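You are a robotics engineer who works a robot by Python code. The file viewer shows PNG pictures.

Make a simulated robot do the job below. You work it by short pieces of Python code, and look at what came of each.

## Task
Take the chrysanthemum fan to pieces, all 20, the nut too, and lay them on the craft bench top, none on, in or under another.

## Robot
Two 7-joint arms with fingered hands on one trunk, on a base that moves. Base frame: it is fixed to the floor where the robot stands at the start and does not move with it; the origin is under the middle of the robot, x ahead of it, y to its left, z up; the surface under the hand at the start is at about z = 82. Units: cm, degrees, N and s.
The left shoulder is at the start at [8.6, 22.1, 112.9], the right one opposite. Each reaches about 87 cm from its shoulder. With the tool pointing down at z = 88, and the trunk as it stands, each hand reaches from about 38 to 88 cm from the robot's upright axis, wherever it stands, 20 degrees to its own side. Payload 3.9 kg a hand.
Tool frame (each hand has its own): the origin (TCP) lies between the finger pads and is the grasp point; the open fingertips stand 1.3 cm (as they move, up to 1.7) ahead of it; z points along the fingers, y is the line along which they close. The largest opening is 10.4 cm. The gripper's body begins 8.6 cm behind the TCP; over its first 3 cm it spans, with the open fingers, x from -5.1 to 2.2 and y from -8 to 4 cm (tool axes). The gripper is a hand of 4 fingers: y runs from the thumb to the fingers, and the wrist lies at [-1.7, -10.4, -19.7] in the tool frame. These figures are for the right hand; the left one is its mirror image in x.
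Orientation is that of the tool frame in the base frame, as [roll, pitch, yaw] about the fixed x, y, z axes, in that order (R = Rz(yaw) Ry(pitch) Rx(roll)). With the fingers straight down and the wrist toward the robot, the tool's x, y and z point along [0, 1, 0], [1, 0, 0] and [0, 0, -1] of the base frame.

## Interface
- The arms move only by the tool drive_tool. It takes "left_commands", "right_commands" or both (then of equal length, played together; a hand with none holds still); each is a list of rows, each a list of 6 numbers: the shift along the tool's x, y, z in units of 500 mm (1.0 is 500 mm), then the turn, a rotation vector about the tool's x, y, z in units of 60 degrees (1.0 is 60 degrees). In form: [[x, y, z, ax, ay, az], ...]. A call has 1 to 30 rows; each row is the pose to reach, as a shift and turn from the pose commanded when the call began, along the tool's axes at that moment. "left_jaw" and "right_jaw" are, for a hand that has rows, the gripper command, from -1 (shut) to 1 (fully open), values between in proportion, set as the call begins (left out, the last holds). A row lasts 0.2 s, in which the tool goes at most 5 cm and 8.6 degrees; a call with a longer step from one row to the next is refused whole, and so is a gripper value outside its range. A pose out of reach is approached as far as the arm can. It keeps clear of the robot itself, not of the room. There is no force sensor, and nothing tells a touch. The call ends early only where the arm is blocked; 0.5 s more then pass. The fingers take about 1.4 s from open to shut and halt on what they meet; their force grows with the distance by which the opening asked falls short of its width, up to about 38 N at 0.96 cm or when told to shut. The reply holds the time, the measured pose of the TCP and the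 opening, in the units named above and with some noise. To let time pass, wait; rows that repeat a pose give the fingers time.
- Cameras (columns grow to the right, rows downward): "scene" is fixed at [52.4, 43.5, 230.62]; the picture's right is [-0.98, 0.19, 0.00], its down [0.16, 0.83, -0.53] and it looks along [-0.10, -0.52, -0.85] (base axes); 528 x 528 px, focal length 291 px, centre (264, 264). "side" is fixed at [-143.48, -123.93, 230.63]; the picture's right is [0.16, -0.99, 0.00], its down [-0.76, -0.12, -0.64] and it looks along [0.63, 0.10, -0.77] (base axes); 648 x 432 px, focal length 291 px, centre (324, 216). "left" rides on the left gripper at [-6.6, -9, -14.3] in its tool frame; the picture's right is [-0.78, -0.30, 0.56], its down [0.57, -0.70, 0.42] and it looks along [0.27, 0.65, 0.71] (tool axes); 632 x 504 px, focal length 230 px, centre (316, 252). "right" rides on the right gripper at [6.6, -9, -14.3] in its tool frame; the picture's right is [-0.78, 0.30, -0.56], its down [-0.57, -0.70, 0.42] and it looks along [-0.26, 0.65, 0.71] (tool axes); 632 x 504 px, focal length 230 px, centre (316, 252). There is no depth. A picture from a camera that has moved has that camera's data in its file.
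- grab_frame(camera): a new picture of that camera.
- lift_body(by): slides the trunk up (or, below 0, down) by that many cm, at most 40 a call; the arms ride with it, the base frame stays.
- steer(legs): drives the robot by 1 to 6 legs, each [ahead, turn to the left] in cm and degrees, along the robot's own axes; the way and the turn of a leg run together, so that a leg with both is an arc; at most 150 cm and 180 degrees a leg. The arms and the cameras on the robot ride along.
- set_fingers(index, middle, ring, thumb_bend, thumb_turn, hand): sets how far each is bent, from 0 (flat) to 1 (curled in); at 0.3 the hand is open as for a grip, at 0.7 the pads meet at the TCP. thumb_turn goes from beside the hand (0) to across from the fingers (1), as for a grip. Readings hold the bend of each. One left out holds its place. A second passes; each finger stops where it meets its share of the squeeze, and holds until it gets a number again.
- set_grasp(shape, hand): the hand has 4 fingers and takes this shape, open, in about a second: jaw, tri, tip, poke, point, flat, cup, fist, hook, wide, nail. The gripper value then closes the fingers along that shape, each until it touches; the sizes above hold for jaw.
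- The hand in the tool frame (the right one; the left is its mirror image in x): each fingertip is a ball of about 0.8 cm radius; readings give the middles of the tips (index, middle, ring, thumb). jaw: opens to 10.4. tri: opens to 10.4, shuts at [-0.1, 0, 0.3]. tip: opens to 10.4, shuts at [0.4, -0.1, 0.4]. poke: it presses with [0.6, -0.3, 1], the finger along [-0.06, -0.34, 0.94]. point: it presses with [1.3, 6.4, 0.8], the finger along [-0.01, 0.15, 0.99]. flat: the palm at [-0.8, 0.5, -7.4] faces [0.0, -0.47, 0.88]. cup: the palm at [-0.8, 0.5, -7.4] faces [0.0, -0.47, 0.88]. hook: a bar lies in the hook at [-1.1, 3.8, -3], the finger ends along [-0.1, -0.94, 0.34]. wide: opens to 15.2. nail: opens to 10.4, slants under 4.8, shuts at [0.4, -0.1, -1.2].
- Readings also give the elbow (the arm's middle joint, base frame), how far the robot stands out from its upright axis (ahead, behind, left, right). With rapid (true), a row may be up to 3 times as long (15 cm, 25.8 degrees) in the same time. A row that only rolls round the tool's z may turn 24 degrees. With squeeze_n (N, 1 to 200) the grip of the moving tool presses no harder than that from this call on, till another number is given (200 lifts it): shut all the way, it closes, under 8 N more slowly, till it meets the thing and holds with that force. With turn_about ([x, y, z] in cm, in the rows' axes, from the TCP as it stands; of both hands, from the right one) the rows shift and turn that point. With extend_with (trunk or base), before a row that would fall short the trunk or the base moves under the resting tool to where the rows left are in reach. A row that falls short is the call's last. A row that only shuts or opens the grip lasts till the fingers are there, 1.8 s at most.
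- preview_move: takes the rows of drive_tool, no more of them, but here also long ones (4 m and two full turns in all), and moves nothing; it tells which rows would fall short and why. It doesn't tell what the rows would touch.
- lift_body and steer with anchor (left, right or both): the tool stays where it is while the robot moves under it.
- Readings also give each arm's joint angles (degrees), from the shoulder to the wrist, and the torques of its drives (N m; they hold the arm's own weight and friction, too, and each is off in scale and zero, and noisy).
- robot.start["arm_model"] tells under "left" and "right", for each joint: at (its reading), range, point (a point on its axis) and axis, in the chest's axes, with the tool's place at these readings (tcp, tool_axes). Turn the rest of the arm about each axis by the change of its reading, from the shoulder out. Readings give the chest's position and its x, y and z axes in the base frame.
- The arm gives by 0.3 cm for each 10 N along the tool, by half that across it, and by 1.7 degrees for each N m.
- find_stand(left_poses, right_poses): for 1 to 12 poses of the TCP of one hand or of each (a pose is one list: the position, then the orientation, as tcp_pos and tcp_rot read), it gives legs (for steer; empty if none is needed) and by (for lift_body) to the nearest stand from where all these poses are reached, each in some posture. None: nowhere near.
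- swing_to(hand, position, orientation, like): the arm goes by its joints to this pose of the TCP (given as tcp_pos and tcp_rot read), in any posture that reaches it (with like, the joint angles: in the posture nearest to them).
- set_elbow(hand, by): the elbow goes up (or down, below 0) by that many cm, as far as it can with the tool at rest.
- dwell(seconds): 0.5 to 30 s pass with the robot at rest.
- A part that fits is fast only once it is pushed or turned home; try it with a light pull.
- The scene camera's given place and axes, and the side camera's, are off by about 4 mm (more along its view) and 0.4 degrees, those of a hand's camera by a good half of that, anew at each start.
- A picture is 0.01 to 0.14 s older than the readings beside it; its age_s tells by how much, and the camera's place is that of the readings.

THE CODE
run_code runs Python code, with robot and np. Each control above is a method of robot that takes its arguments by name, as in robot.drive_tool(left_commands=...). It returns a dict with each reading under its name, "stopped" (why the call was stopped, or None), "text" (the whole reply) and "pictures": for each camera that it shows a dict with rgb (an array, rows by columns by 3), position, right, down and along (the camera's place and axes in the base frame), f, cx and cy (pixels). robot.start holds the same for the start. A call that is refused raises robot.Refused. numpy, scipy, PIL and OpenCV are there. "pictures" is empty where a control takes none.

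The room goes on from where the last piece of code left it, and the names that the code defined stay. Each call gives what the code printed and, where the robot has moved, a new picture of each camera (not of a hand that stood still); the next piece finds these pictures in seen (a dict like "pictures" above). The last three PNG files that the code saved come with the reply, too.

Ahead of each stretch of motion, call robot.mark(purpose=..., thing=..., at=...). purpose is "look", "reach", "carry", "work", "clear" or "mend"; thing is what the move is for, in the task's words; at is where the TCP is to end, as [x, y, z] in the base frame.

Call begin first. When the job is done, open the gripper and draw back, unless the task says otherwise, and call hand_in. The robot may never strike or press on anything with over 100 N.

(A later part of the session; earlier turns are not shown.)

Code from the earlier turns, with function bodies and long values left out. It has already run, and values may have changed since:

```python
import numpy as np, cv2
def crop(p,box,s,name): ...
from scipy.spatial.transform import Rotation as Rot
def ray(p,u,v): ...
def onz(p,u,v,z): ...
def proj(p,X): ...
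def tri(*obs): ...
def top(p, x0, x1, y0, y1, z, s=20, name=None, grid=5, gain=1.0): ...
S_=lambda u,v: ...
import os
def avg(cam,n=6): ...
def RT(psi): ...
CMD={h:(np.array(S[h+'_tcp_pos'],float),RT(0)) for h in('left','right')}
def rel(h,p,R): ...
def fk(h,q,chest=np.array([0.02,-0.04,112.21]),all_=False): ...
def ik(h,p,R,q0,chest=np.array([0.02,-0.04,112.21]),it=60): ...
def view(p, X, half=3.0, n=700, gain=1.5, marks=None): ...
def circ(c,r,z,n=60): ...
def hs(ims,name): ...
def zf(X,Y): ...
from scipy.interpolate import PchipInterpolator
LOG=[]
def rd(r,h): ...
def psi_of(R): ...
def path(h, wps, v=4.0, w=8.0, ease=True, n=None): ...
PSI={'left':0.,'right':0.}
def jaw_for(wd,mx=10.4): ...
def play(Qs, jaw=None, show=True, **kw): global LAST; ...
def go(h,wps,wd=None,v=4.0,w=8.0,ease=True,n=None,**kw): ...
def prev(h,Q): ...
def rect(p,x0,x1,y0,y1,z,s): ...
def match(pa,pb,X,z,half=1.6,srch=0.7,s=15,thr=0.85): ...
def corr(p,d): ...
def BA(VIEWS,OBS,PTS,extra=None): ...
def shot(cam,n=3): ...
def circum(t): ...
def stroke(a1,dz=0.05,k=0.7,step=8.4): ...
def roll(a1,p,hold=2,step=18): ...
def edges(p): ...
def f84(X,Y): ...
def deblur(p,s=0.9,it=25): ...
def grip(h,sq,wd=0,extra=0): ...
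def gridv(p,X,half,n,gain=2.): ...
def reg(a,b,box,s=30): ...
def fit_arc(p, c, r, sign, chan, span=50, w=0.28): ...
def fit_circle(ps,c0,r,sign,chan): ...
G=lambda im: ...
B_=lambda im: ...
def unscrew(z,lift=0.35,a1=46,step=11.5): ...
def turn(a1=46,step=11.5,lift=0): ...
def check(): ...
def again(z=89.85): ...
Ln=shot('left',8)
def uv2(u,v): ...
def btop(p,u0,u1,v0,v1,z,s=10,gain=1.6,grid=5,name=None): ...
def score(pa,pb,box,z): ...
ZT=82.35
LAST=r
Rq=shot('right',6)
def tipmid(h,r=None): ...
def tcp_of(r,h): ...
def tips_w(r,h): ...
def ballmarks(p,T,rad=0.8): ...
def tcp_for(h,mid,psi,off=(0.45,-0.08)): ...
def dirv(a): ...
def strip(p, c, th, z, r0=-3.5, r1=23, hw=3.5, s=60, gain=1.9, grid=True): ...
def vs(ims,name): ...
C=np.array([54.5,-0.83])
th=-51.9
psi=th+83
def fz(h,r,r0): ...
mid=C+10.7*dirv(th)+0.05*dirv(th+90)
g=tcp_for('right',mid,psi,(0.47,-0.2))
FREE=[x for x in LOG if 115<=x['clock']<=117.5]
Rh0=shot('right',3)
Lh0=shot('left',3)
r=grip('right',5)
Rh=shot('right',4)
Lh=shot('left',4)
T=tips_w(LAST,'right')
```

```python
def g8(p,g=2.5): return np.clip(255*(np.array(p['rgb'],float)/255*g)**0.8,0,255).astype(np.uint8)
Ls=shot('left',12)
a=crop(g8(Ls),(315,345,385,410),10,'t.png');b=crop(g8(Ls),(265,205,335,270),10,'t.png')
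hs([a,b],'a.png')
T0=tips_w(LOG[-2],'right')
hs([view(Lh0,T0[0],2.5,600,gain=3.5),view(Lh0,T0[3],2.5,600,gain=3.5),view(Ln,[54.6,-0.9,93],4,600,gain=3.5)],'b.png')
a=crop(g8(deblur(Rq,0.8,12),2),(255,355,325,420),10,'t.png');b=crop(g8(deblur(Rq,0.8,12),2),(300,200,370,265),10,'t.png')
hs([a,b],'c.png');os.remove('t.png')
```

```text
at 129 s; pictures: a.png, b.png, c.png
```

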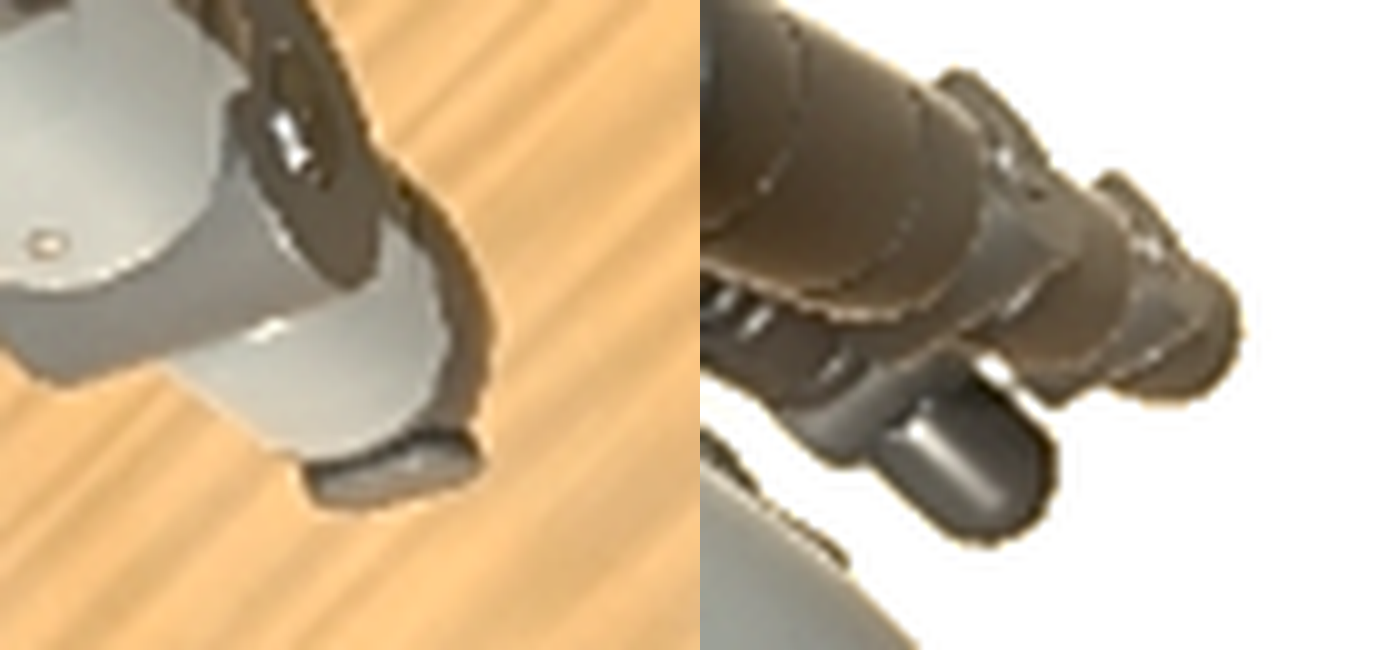

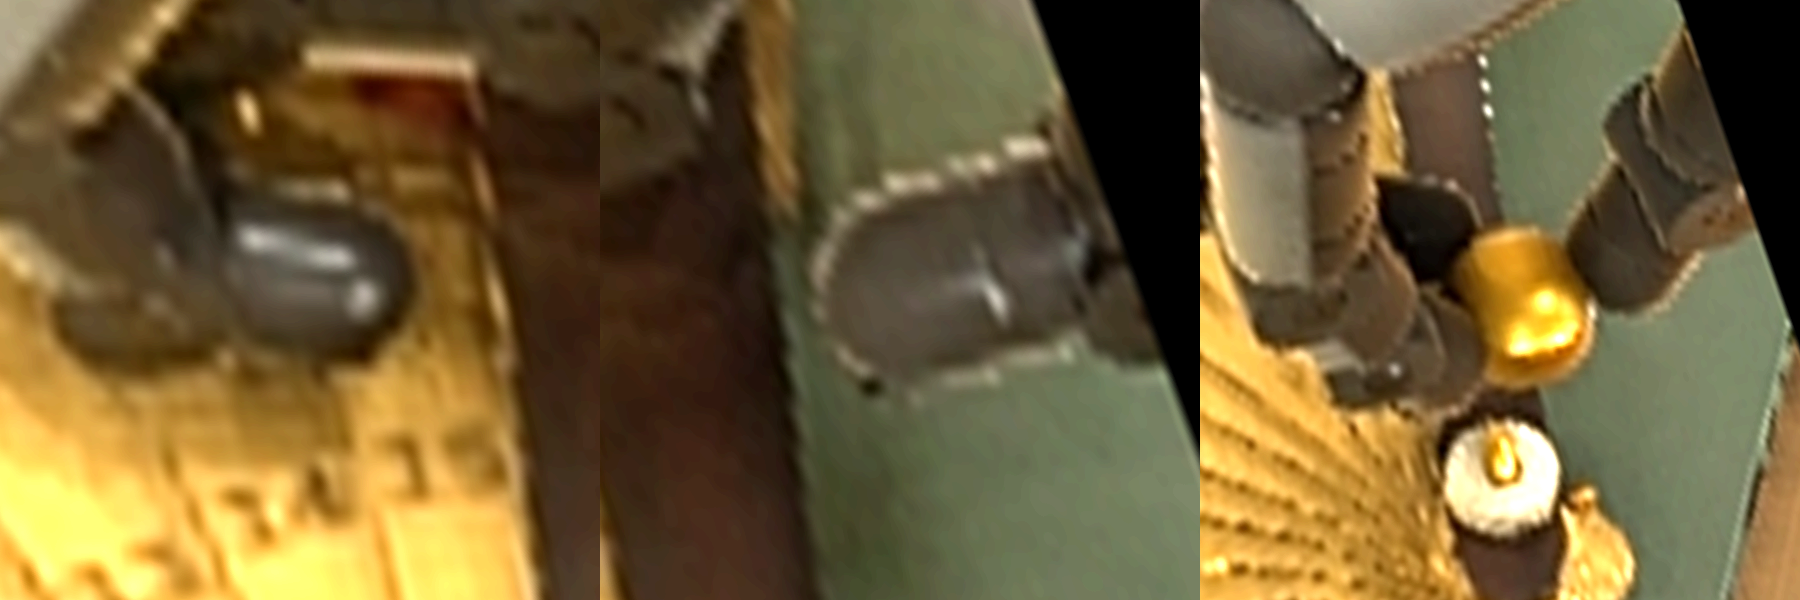

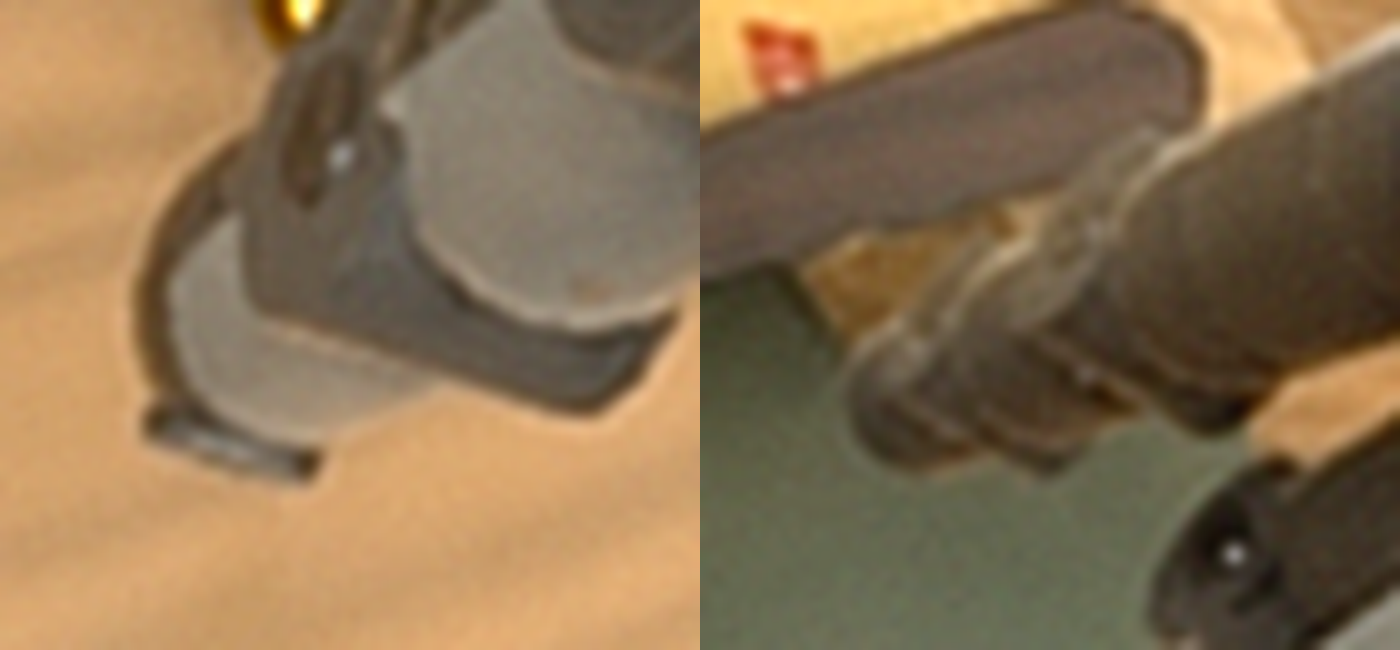

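```python
TILT={'left':0.,'right':0.}
def RQ(q): return RT(q[3])*Rot.from_rotvec([np.radians(q[4]) if len(q)>4 else 0,0,0])
def play(Qs,jaw=None,show=True,**kw):
    global LAST
    args=dict(kw);n=max(len(q) for q in Qs.values())
    for h,Q in Qs.items():
        Q=list(Q)+[Q[-1]]*(n-len(Q))
        args[h+'_commands']=[[float(x) for x in rel(h,q[:3],RQ(q))] for q in Q]
        if jaw and h in jaw and jaw[h] is not None: args[h+'_jaw']=jaw[h]
    r=robot.drive_tool(**args);LAST=r;LOG.append(r)
    for h,Q in Qs.items():
        q=Q[-1];CMD[h]=(np.array(q[:3],float),RQ(q));PSI[h]=float(q[3]);TILT[h]=float(q[4]) if len(q)>4 else 0.
        if show: rd(r,h)
    if r['stopped'] or 'short' in r['text']: print('!!!',r['text'])
    return r
def cur(h): return np.r_[CMD[h][0],PSI[h],TILT[h]]
def path(h,wps,v=4.0,w=8.0,ease=True,n=None,start=None):
    # wps: (x,y,z,psi,tilt[,v])
    K=[cur(h) if start is None else np.array(start,float)];T=[0]
    for q in wps:
        k=np.array(q[:5],float);vv=q[5] if len(q)>5 else v
        T.append(T[-1]+max(np.linalg.norm(k[:3]-K[-1][:3])/vv,np.linalg.norm(k[3:]-K[-1][3:])/w,0.3));K.append(k)
    f=PchipInterpolator(T,np.array(K))
    N=n or max(1,int(np.ceil(T[-1]+(1 if ease and T[-1]>3 else 0))))
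    while True:
        s=np.arange(N+1,dtype=float)
        if ease and N>3:
            inc=np.ones(N);inc[0]=inc[-1]=0.5;s=np.r_[0,np.cumsum(inc)]
        Q=f(s/s[-1]*T[-1]);d=np.diff(Q,axis=0)
        if np.linalg.norm(d[:,:3],axis=1).max()<=4.95 and np.linalg.norm(d[:,3:],axis=1).max()<=8.5:break
        N+=1
    return Q[1:]
def prev(h,Q): return robot.preview_move(**{h+'_commands':[[float(x) for x in rel(h,q[:3],RQ(q))] for q in Q]})['text']
def grip(h,sq,wd=0,extra=0): return play({h:np.array([cur(h)]*(1+extra))},{h:jaw_for(wd)},squeeze_n=sq)
def pose(h,P,psi,tilt,ref=(0.47,-0.2,-0.7)):
    # TCP pose that puts the point between the nails at P
    o=np.array([ref[0]*(1 if h=='right' else -1),ref[1],ref[2]]);q=np.r_[0,0,0,psi,tilt]
    q[:3]=np.array(P)-RQ(q).apply(o);return q
tl=-8
mid=C+10.7*dirv(th)-0.15*dirv(th+90)
q1=pose('right',np.r_[mid,88.3],psi,tl);q2=pose('right',np.r_[mid,87.6],psi,tl);q3=pose('right',np.r_[mid,87.68-0.45-0.19],psi,tl)
q0=cur('right')+[0,0,.8,0,0]
Q=np.array([q0,q0,(q0+q1)/2,q1,q2,q3]);print(prev('right',Q))
r=play({'right':Q},{'right':jaw_for(3.0)})
Rh0=shot('right',3);Lh0=shot('left',3)
print(fz('right',LAST,FREE))
hs([view(Rh0,np.r_[mid,88],4,800,gain=2.2),view(Lh0,np.r_[mid,88],5,800,gain=2.5)],'a.png')
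vs([strip(Rh0,C,th,87.9),strip(Lh0,C,th,87.9)],'b.png')
```

```text
every row is in reach
right fingertips at the last pose, as now bent (base frame): [[61.1, -9.0, 87.7], [61.2, -11.0, 91.9], [61.8, -12.9, 92.5], [60.6, -10.1, 87.7]]
right t 130.5 stop None pos [61.57, -9.52, 86.52] rot [171.6, -0.3, 121.4] w 3.03 cmd [61.48 -9.59 86.37] 31.1
   tips [[0.92, 2.23, -1.27], [-1.05, -0.36, -4.45], [-2.97, -0.75, -5.42], [0.02, -2.45, -1.26]] q [99.7, 63.6, -113.6, 94.5, -92.7, 17.4, -152.4]
(np.float64(6.248855764209306), np.float64(0.42291950726702227), array([ 0.52,  0.17,  0.43, -0.13,  0.05, -0.12,  0.01]))
at 132 s; pictures: scene, right, side, a.png, b.png
```

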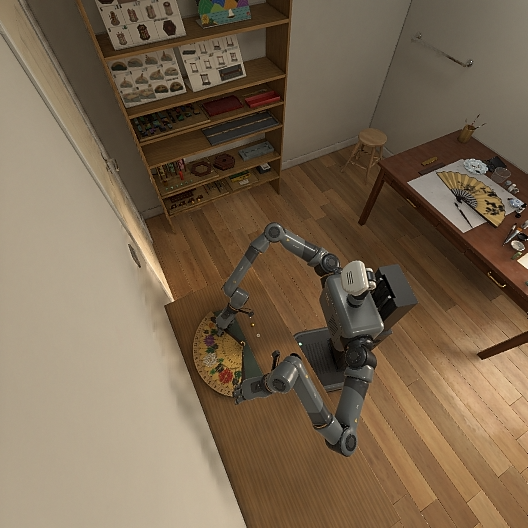

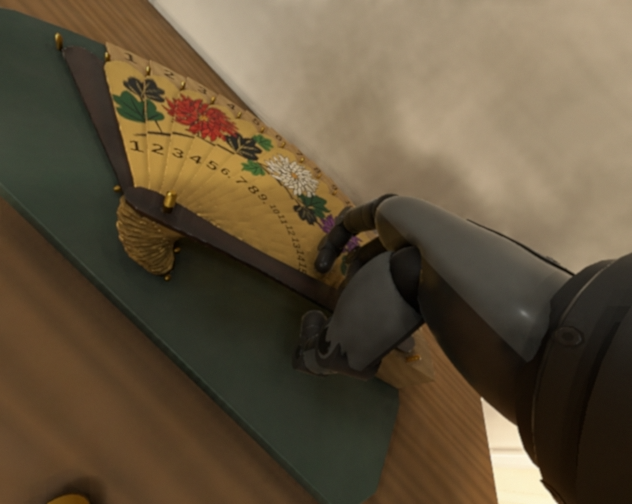

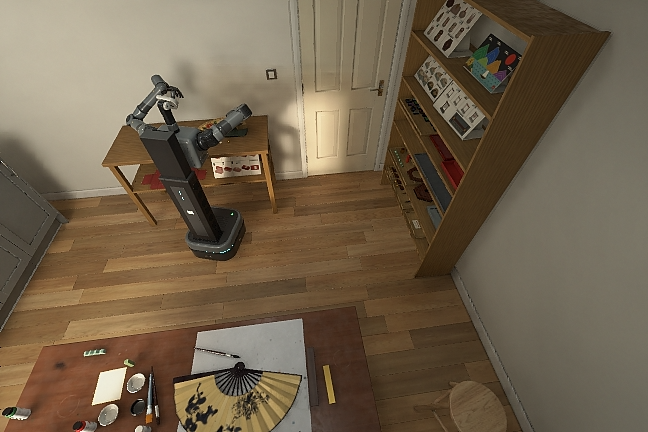

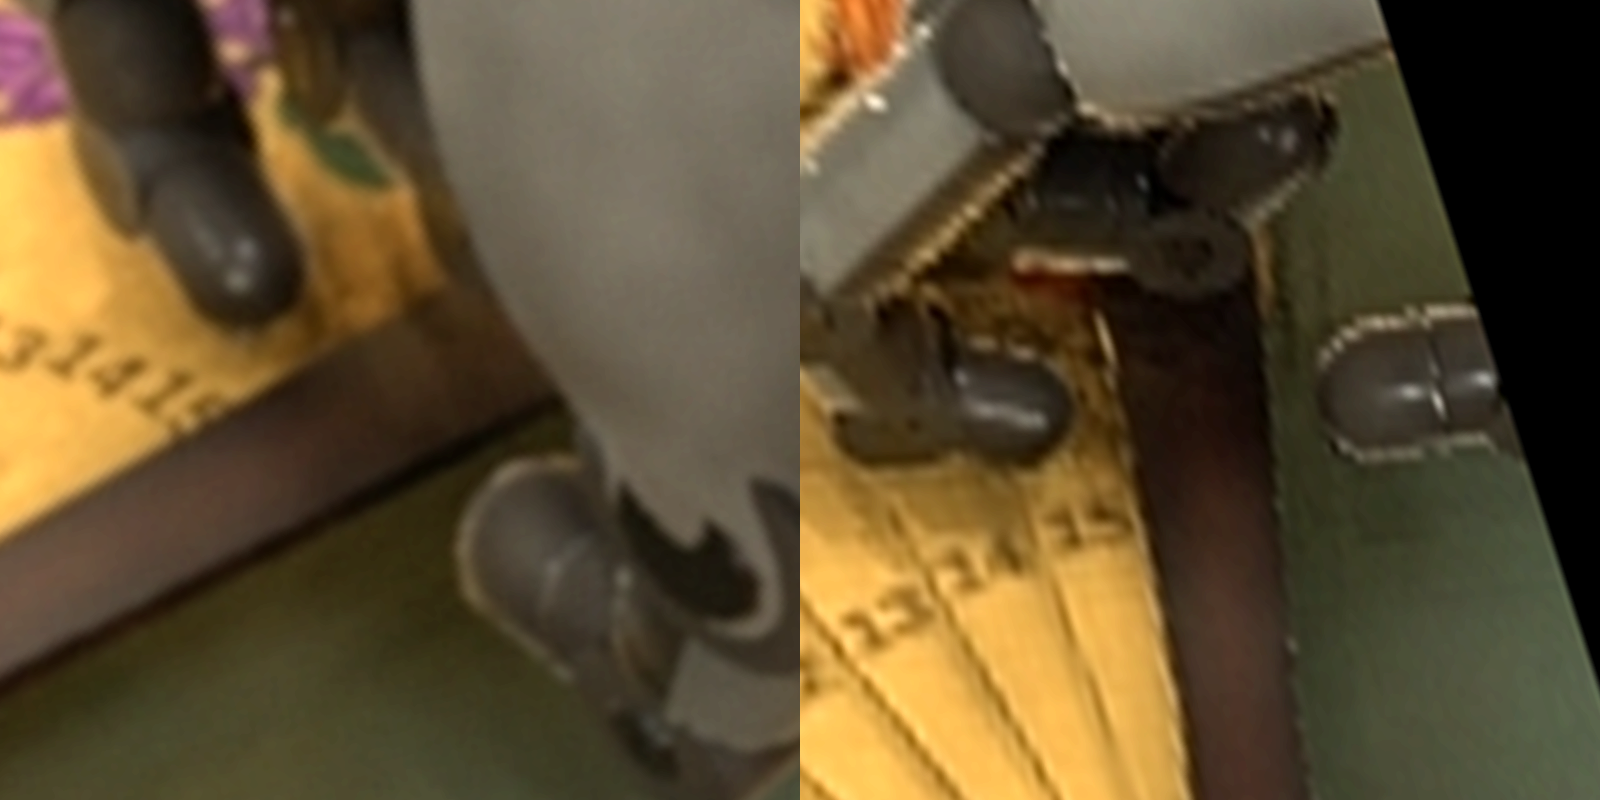

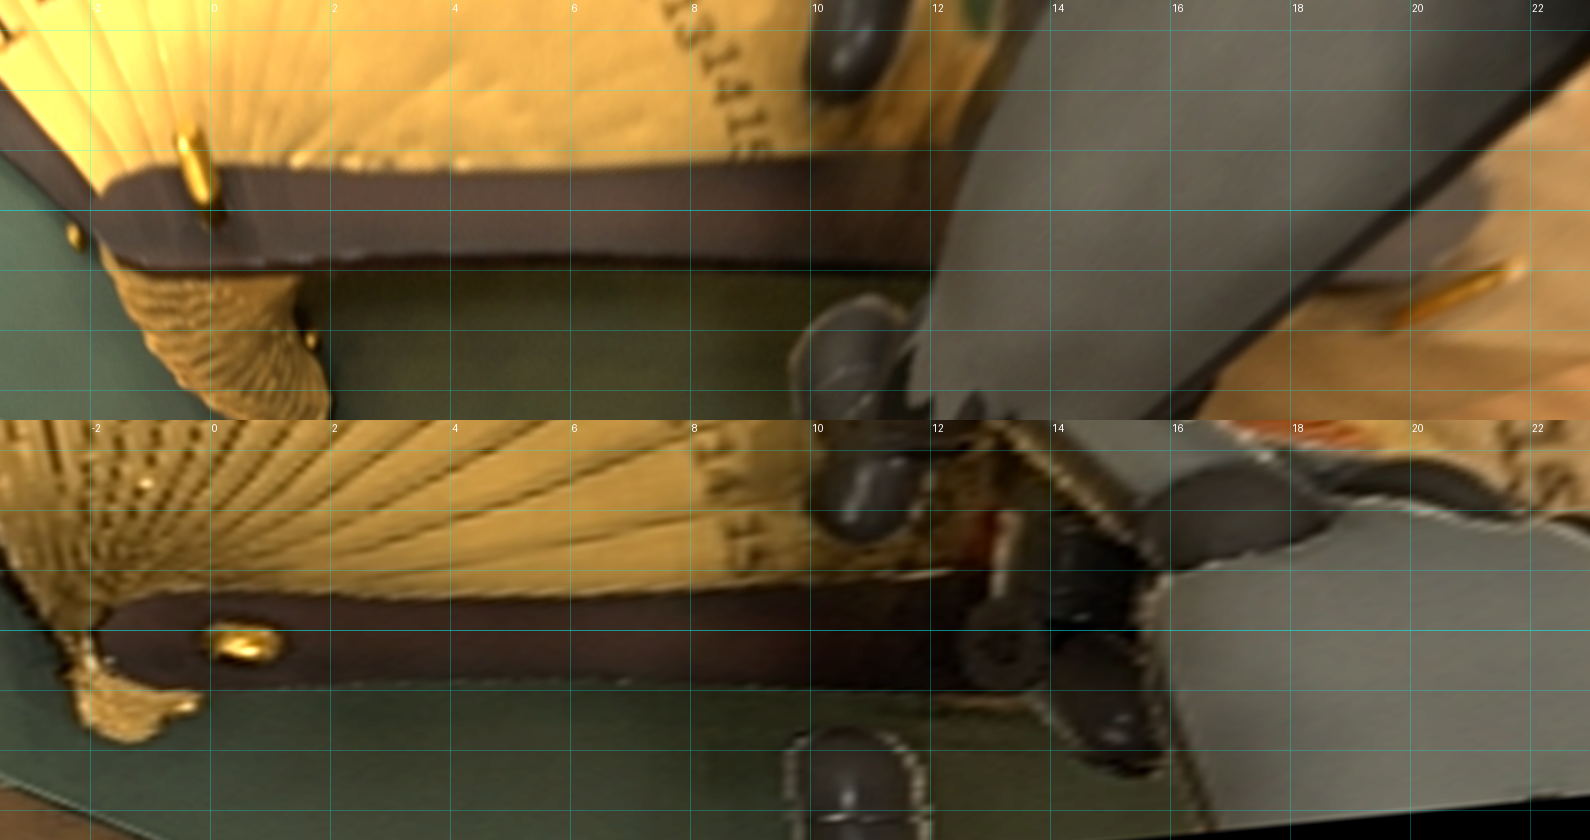

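```python
r=grip('right',3)
print(fz('right',LAST,FREE))
q=cur('right')
r=play({'right':np.array([q+[0,0,d,0,0] for d in(0.5,1.0,1.6)])})
Rh=shot('right',3);Lh=shot('left',3)
hs([view(Rh,np.r_[mid,88.5],4,800,gain=2.2),view(Lh,np.r_[mid,88.5],5,800,gain=2.5)],'a.png')
vs([strip(Rh,C,th,87.98),strip(Lh,C,th,87.98)],'b.png')
```

```text
right t 136.6 stop None pos [61.54, -9.58, 86.65] rot [171.6, -0.3, 121.4] w 1.04 cmd [61.48 -9.59 86.37] 31.1
   tips [[0.81, 0.97, -1.23], [-1.05, -0.36, -4.45], [-2.97, -0.75, -5.42], [0.05, -1.64, -1.14]] q [99.7, 63.7, -113.5, 94.5, -92.5, 17.5, -152.6]
(np.float64(6.413750261428768), np.float64(0.42226786030050334), array([ 0.52,  0.17,  0.43, -0.13,  0.05, -0.12,  0.01]))
right t 137.9 stop None pos [61.55, -9.51, 87.8] rot [171.9, -0.1, 121.4] w 0.46 cmd [61.48 -9.59 87.97] 31.1
   tips [[0.74, 0.6, -1.3], [-1.11, -0.36, -5.21], [-3.06, -0.68, -5.86], [0.18, -1.23, -1.34]] q [100.5, 64.7, -112.6, 95.1, -90.5, 19.2, -154.6]
at 138 s; pictures: scene, right, side, a.png, b.png
```

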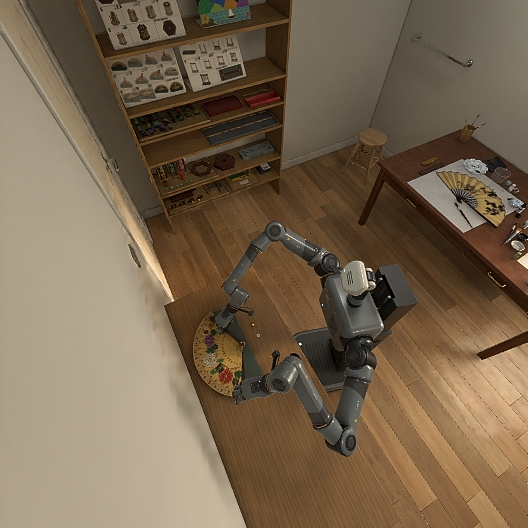

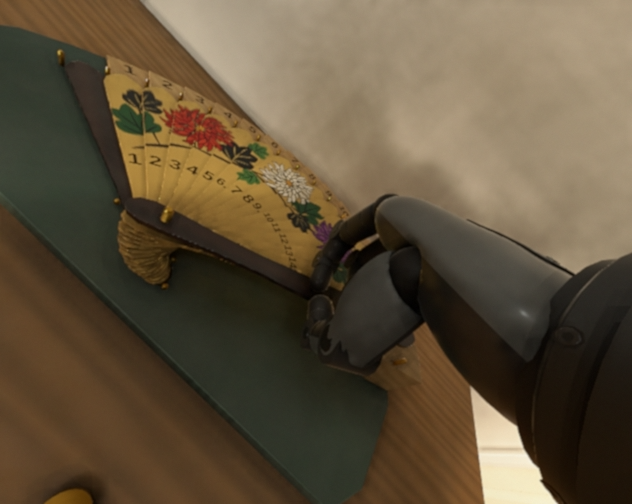

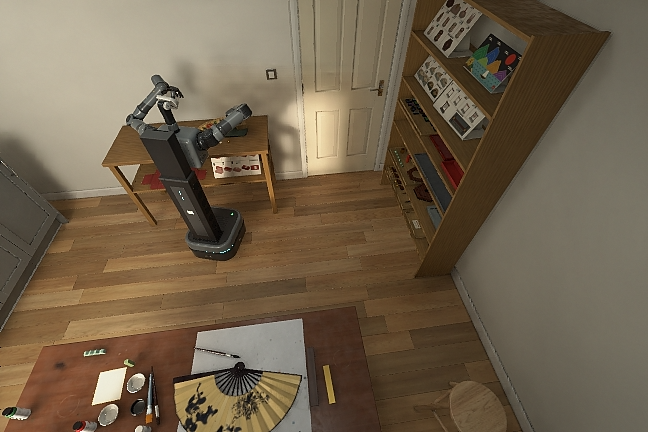

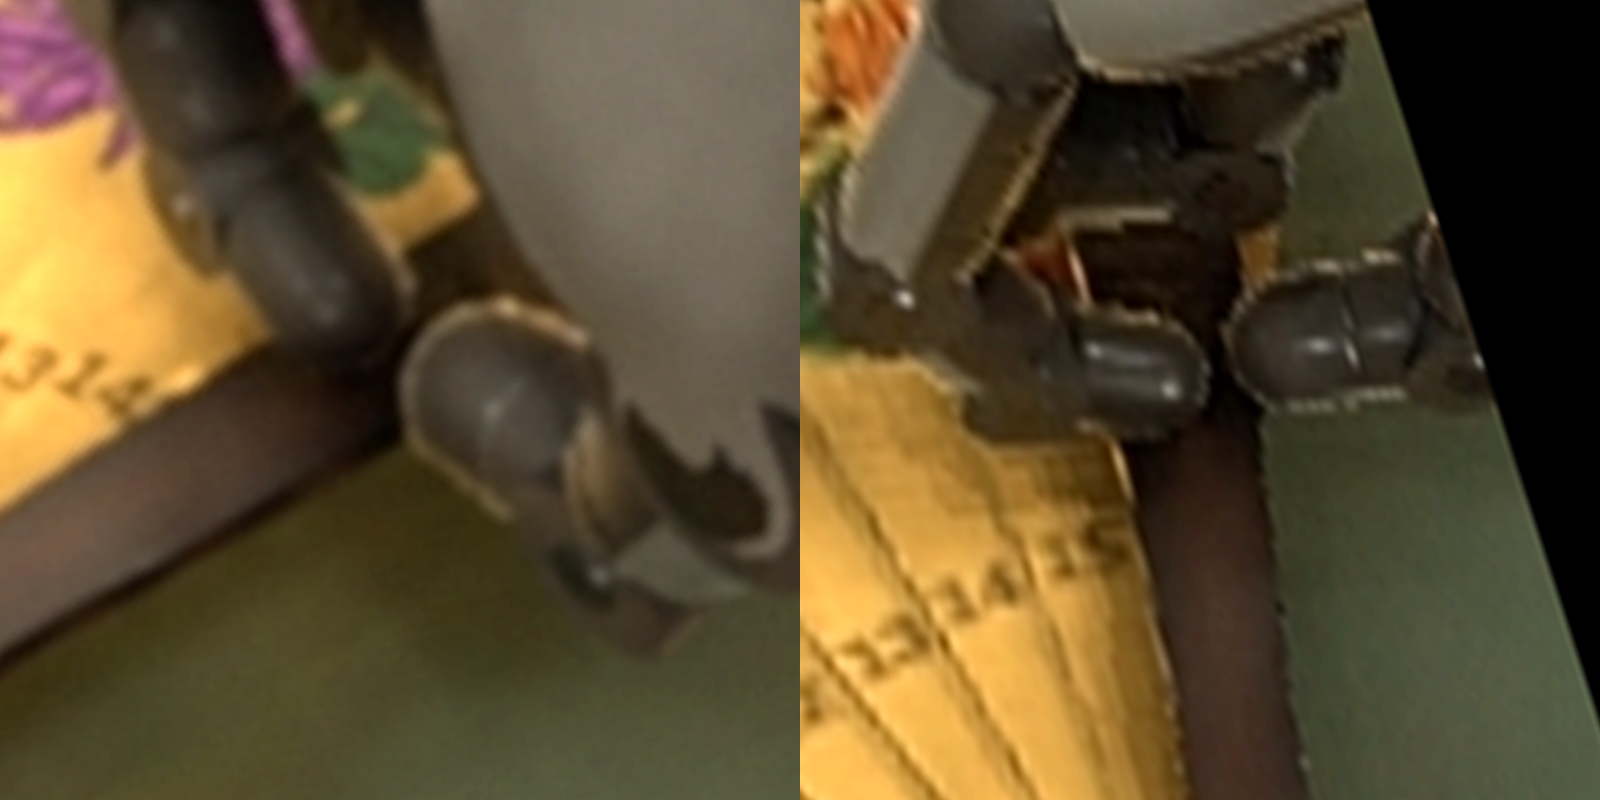

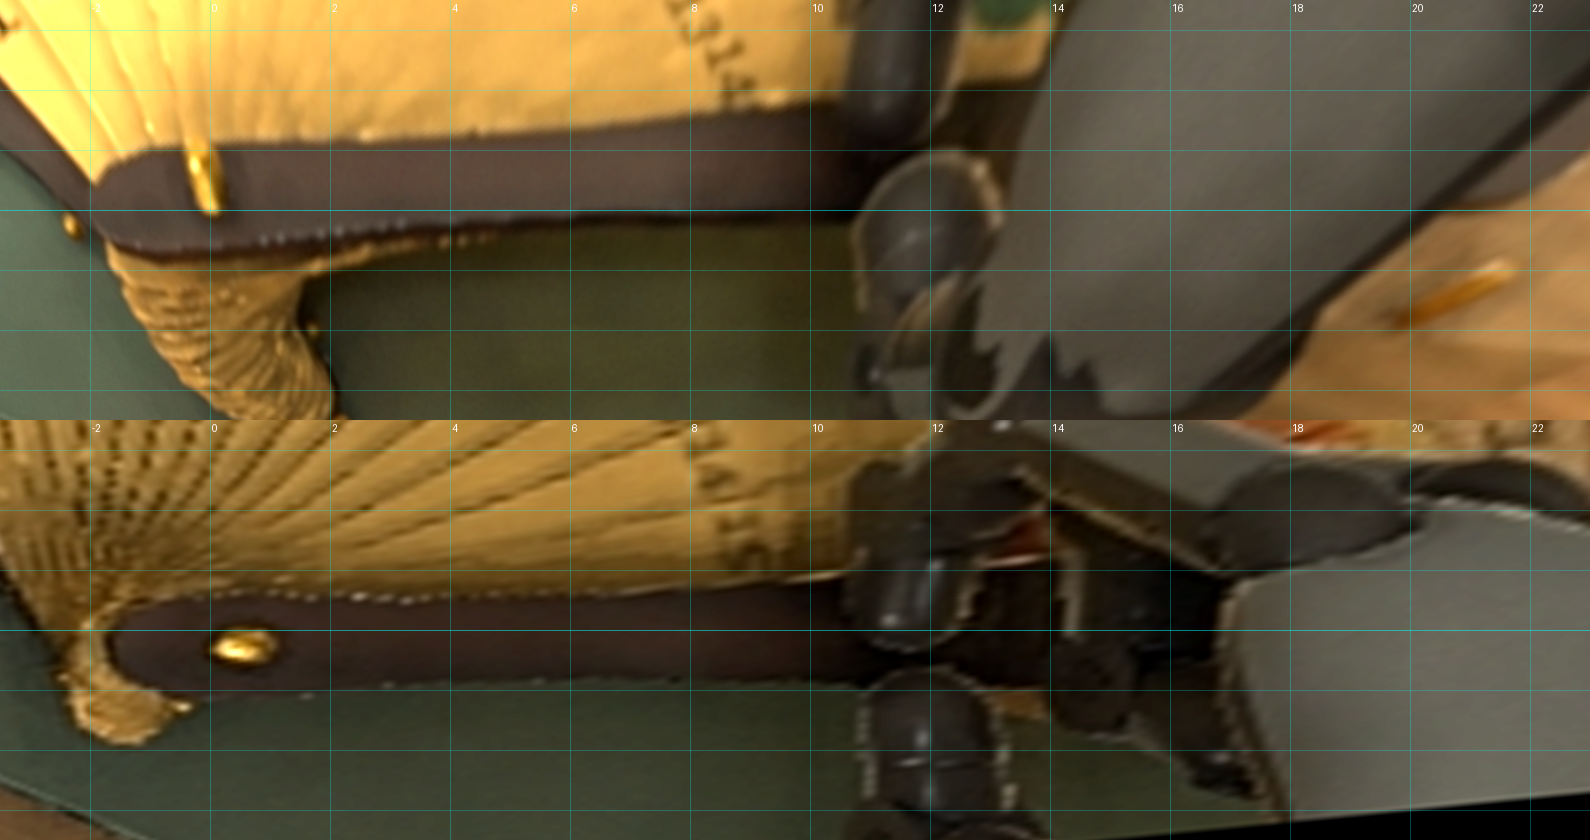

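```python
pg=uv2(43,-45)
robot.mark(purpose='carry',thing='top guard',at=[float(pg[0]),float(pg[1]),ZT-0.5])
q=cur('right')
r=play({'right':np.array([q+[0,0,d,0,0] for d in(0.7,1.5,2.3,3.0)])})
Rh=shot('right',3);Lh=shot('left',3)
hs([view(Rh,np.r_[C+5*dirv(th),90],9,800,gain=2.0),view(Lh,np.r_[C+9*dirv(th),90],10,800,gain=2.3)],'a.png')
vs([strip(Rh,C,th,90.5,hw=5),strip(Lh,C,th,90.5)],'b.png')
```

```text
right t 139.3 stop None pos [61.54, -9.4, 90.9] rot [171.9, 0.0, 121.5] w 0.01 cmd [61.48 -9.59 90.97] 31.1
   tips [[0.75, 0.38, -1.18], [-1.11, -0.36, -5.21], [-3.06, -0.68, -5.86], [-0.02, -1.04, -1.25]] q [102.0, 67.2, -110.4, 96.3, -86.4, 22.5, -158.7]
at 139 s; pictures: scene, right, side, a.png, b.png
```

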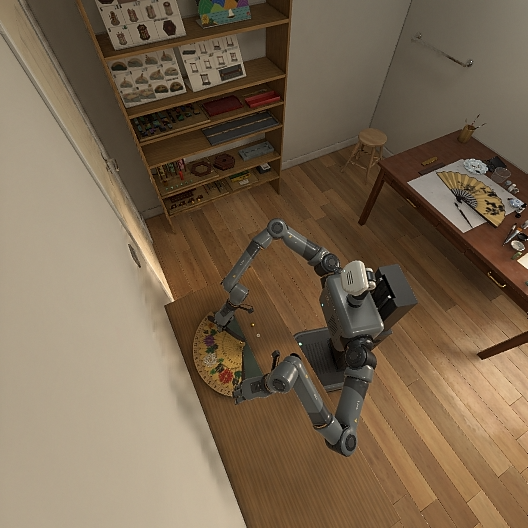

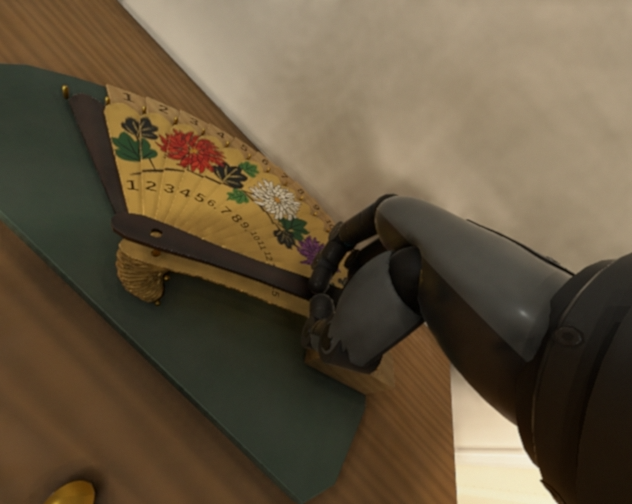

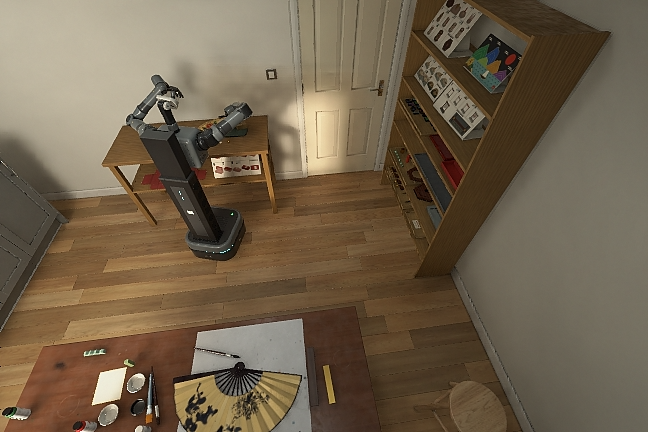

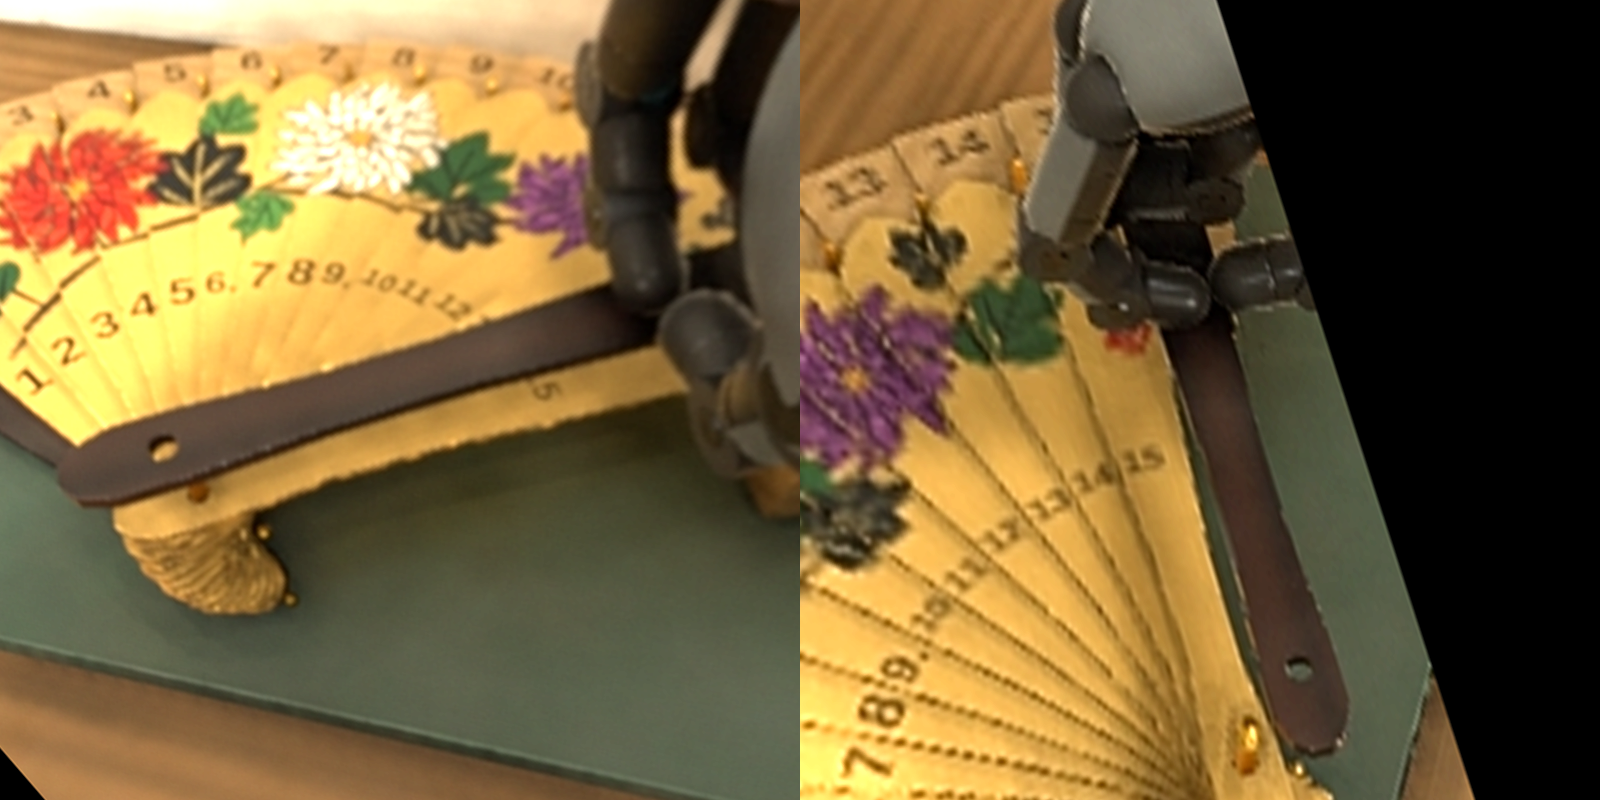

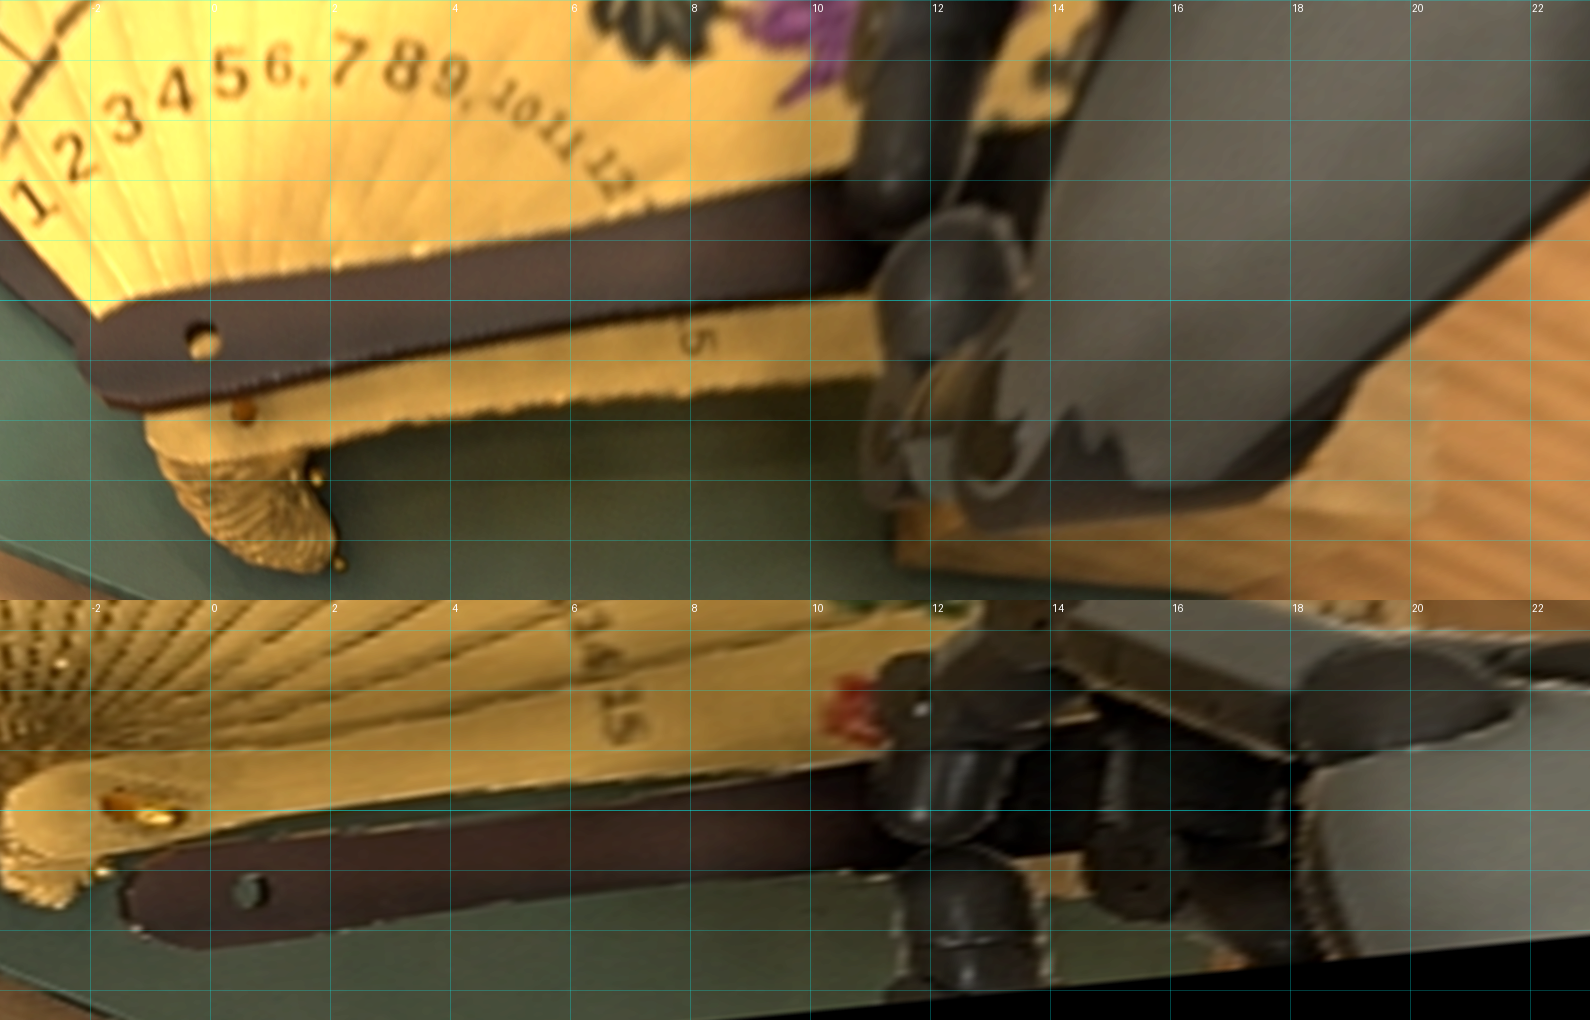

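```python
def sp(c,th,z,px,py,r0=-3.5,hw=3.5,s=60): # strip pixel -> world
    return np.r_[c+(r0+px/s)*dirv(th)+(hw-py/s)*dirv(th+90),z]
def tri_strip(pa,Xa,pb,Xb): return tri((pa,*proj(pa,Xa)),(pb,*proj(pb,Xb)))
hole=tri_strip(Rh,sp(C,th,90.5,202,341,hw=5),Lh,sp(C,th,90.5,250,290));print('hole',hole)
# near the grip: the anticlockwise edge at t=+0.8 (left view) seen in the right view
for r_,tl_,pr in[(9.5,0.67,(790,185))]:
    o,d=ray(Rh,*proj(Rh,sp(C,th,90.5,*pr,hw=5)));n=np.r_[dirv(th+90),0];k=(tl_-(o-np.r_[C,0])@n)/(d@n);print('edge',(o+k*d).round(2))
print(CMD['right'][0],tips_w(LAST,'right')[[0,3]].round(2))
```

```text
hole (array([53.58, -1.68, 91.38]), [0.04, 0.04])
edge [60.57 -7.48 91.93]
[61.48001961 -9.59258307 90.97464697] [[ 61.33  -8.65  92.12]
 [ 60.52 -10.05  91.99]]
at 139 s; pictures: none, as the robot has not moved
```

```python
pg=uv2(43,-44.5)
Q=path('right',[(60.0,-13,92,28,-8),(55,-26.5,89.5,8,-8),(pg[0],pg[1],84.3,3,-8,2.6),(pg[0],pg[1],81.8,3,-8,1.0)],v=3.2,w=5)
print(len(Q),prev('right',Q))
r=play({'right':Q})
Rh=shot('right',3)
btop(Rh,28,58,-60,-15,ZT+0.3,25,name='a.png')
```

```text
12 every row is in reach
right fingertips at the last pose, as now bent (base frame): [[54.3, -29.2, 83.0], [53.1, -31.1, 86.8], [52.9, -33.0, 87.5], [52.9, -30.0, 82.9]]
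right t 141.9 stop None pos [54.02, -29.94, 81.68] rot [172.2, 0.1, 93.1] w 0.0 cmd [ 54.13 -29.98  81.8 ] 3.0
   tips [[0.69, 0.43, -1.25], [-1.11, -0.36, -5.21], [-3.06, -0.68, -5.86], [-0.06, -1.02, -1.34]] q [95.9, 91.8, -118.4, 113.7, -134.2, 27.0, -109.4]
at 142 s; pictures: scene, right, side, a.png
```

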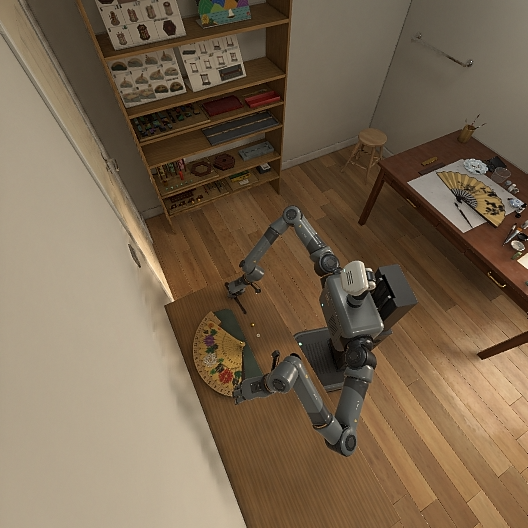

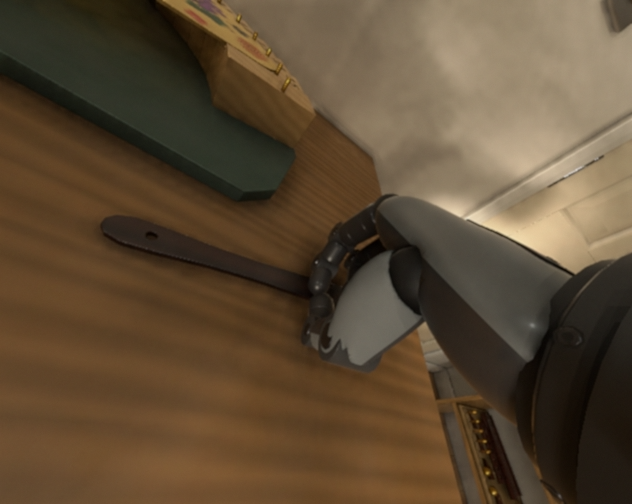

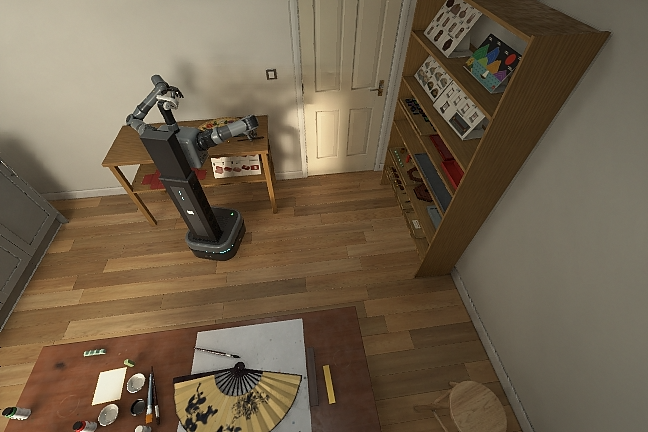

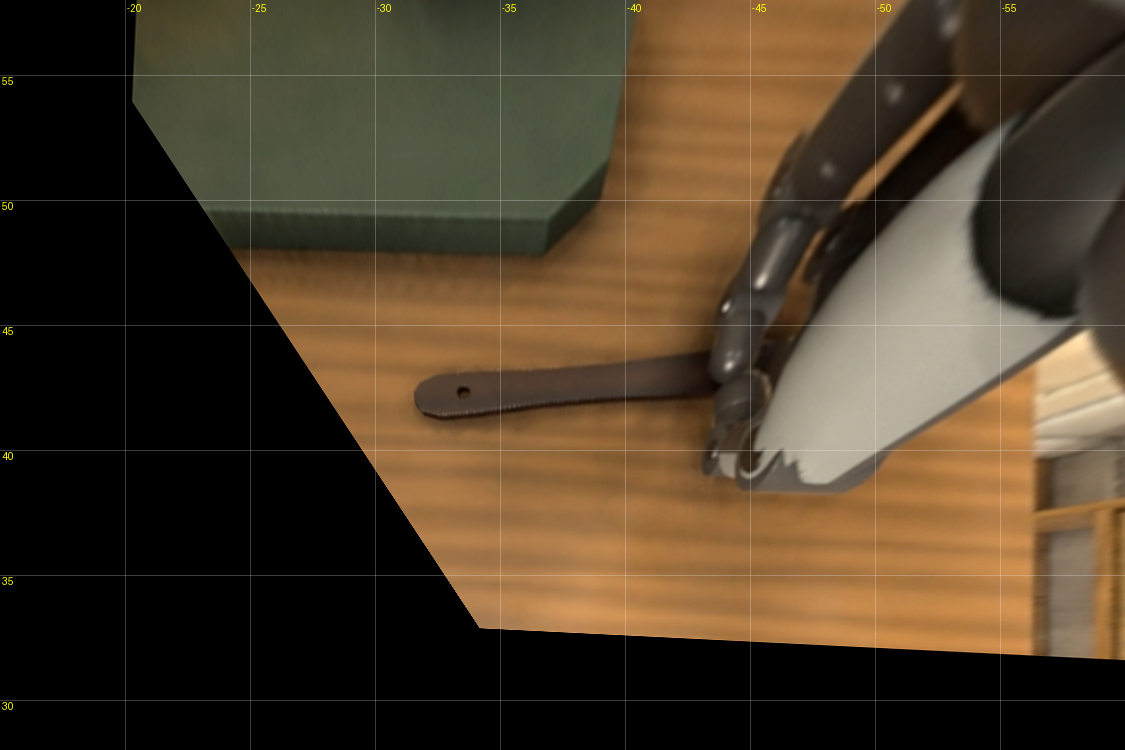

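```python
robot.mark(purpose='clear',thing='top guard',at=[53,-31,95])
q=cur('right')
Q=np.vstack([[q,q,q+[0,0,.3,0,0]],path('right',[(q[0],q[1],86,4,-6,2.0),(53,-31,94,22,0)],start=q+[0,0,.3,0,0])])
r=play({'right':Q},{'right':jaw_for(2.4)})
Ro=shot('right',6);Lo=shot('left',6)
TH=lambda i:84.2-8.5*i
ZL=lambda i:83.99+0.246*i   # top of leaf i (camera frame)
vs([strip(Lo,C,TH(15),ZL(15)),strip(Ro,C,TH(15),ZL(15))],'a.png')
btop(Ro,22,82,-62,10,ZT+0.3,18,name='b.png')
```

```text
right t 144.9 stop None pos [53.44, -30.7, 91.61] rot [178.1, 0.2, 105.6] w 2.54 cmd [ 53. -31.  94.] 22.0
   tips [[0.79, 1.89, -1.25], [-1.15, -0.39, -4.57], [-2.99, -0.71, -5.43], [0.09, -2.07, -1.29]] q [100.4, 103.1, -113.7, 109.9, -82.6, 32.0, -172.5]
!!! clock: 144.9
left_tcp_pos: [52.63, 24.8, 113.48]
left_tcp_rot: [180.0, -0.1, 90.0]
left_gripper_width: 10.36
left_shape: jaw
left_bend: [0.3, 0.3, 0.3, 0.3, 0.98]
left_fingertips: [[-1.17, 5.97, 0.3], [1.1, 6.02, 0.36], [3.46, 5.99, 0.04], [0.0, -6.04, 0.1]]
left_joint angles: [50.1, 69.0, -10.4, 124.7, 71.2, -105.0, 50.3]
left_joint torques: [12.86, 7.8, 6.7, -1.41, -1.25, 0.51, -0.06]
left_elbow: [24.39, 46.23, 110.04]
right_tcp_pos: [53.44, -30.7, 91.61]
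right_tcp_rot: [178.1, 0.2, 105.6]
right_gripper_width: 2.54
right_shape: nail
right_bend: [0.72, 0.93, 0.95, 0.5, 1.0]
right_fingertips: [[0.79, 1.89, -1.25], [-1.15, -0.39, -4.57], [-2.99, -0.71, -5.43], [0.09, -2.07, -1.29]]
right_joint angles: [100.4, 103.1, -113.7, 109.9, -82.6, 32.0, -172.5]
right_joint torques: [9.91, 1.24, 7.99, -2.37, 1.29, -0.6, 0.1]
right_elbow: [14.06, -49.02, 122.07]
right hand out of reach, approached as far as the arm can: row 9 (row 9: joint 7 at its end (1 is at the shoulder); short by 0.9 cm and 3.0 degrees)
right joints allow a turn about the tool's z of: [350.0, 0.0]
trunk travel left (down, up): [-56.9, 37.1]
robot x, y, heading: [-0.28, -0.12, 0.3]
stands out: [60.4, 23.5, 54.1, 56.3]
chest position: [-0.01, -0.11, 111.69]
chest axes: [[1.0, 0.0, -0.0002], [0.0, 1.0, 0.0002], [0.0002, -0.0002, 1.0]]
at 145 s; pictures: scene, right, side, a.png, b.png
```

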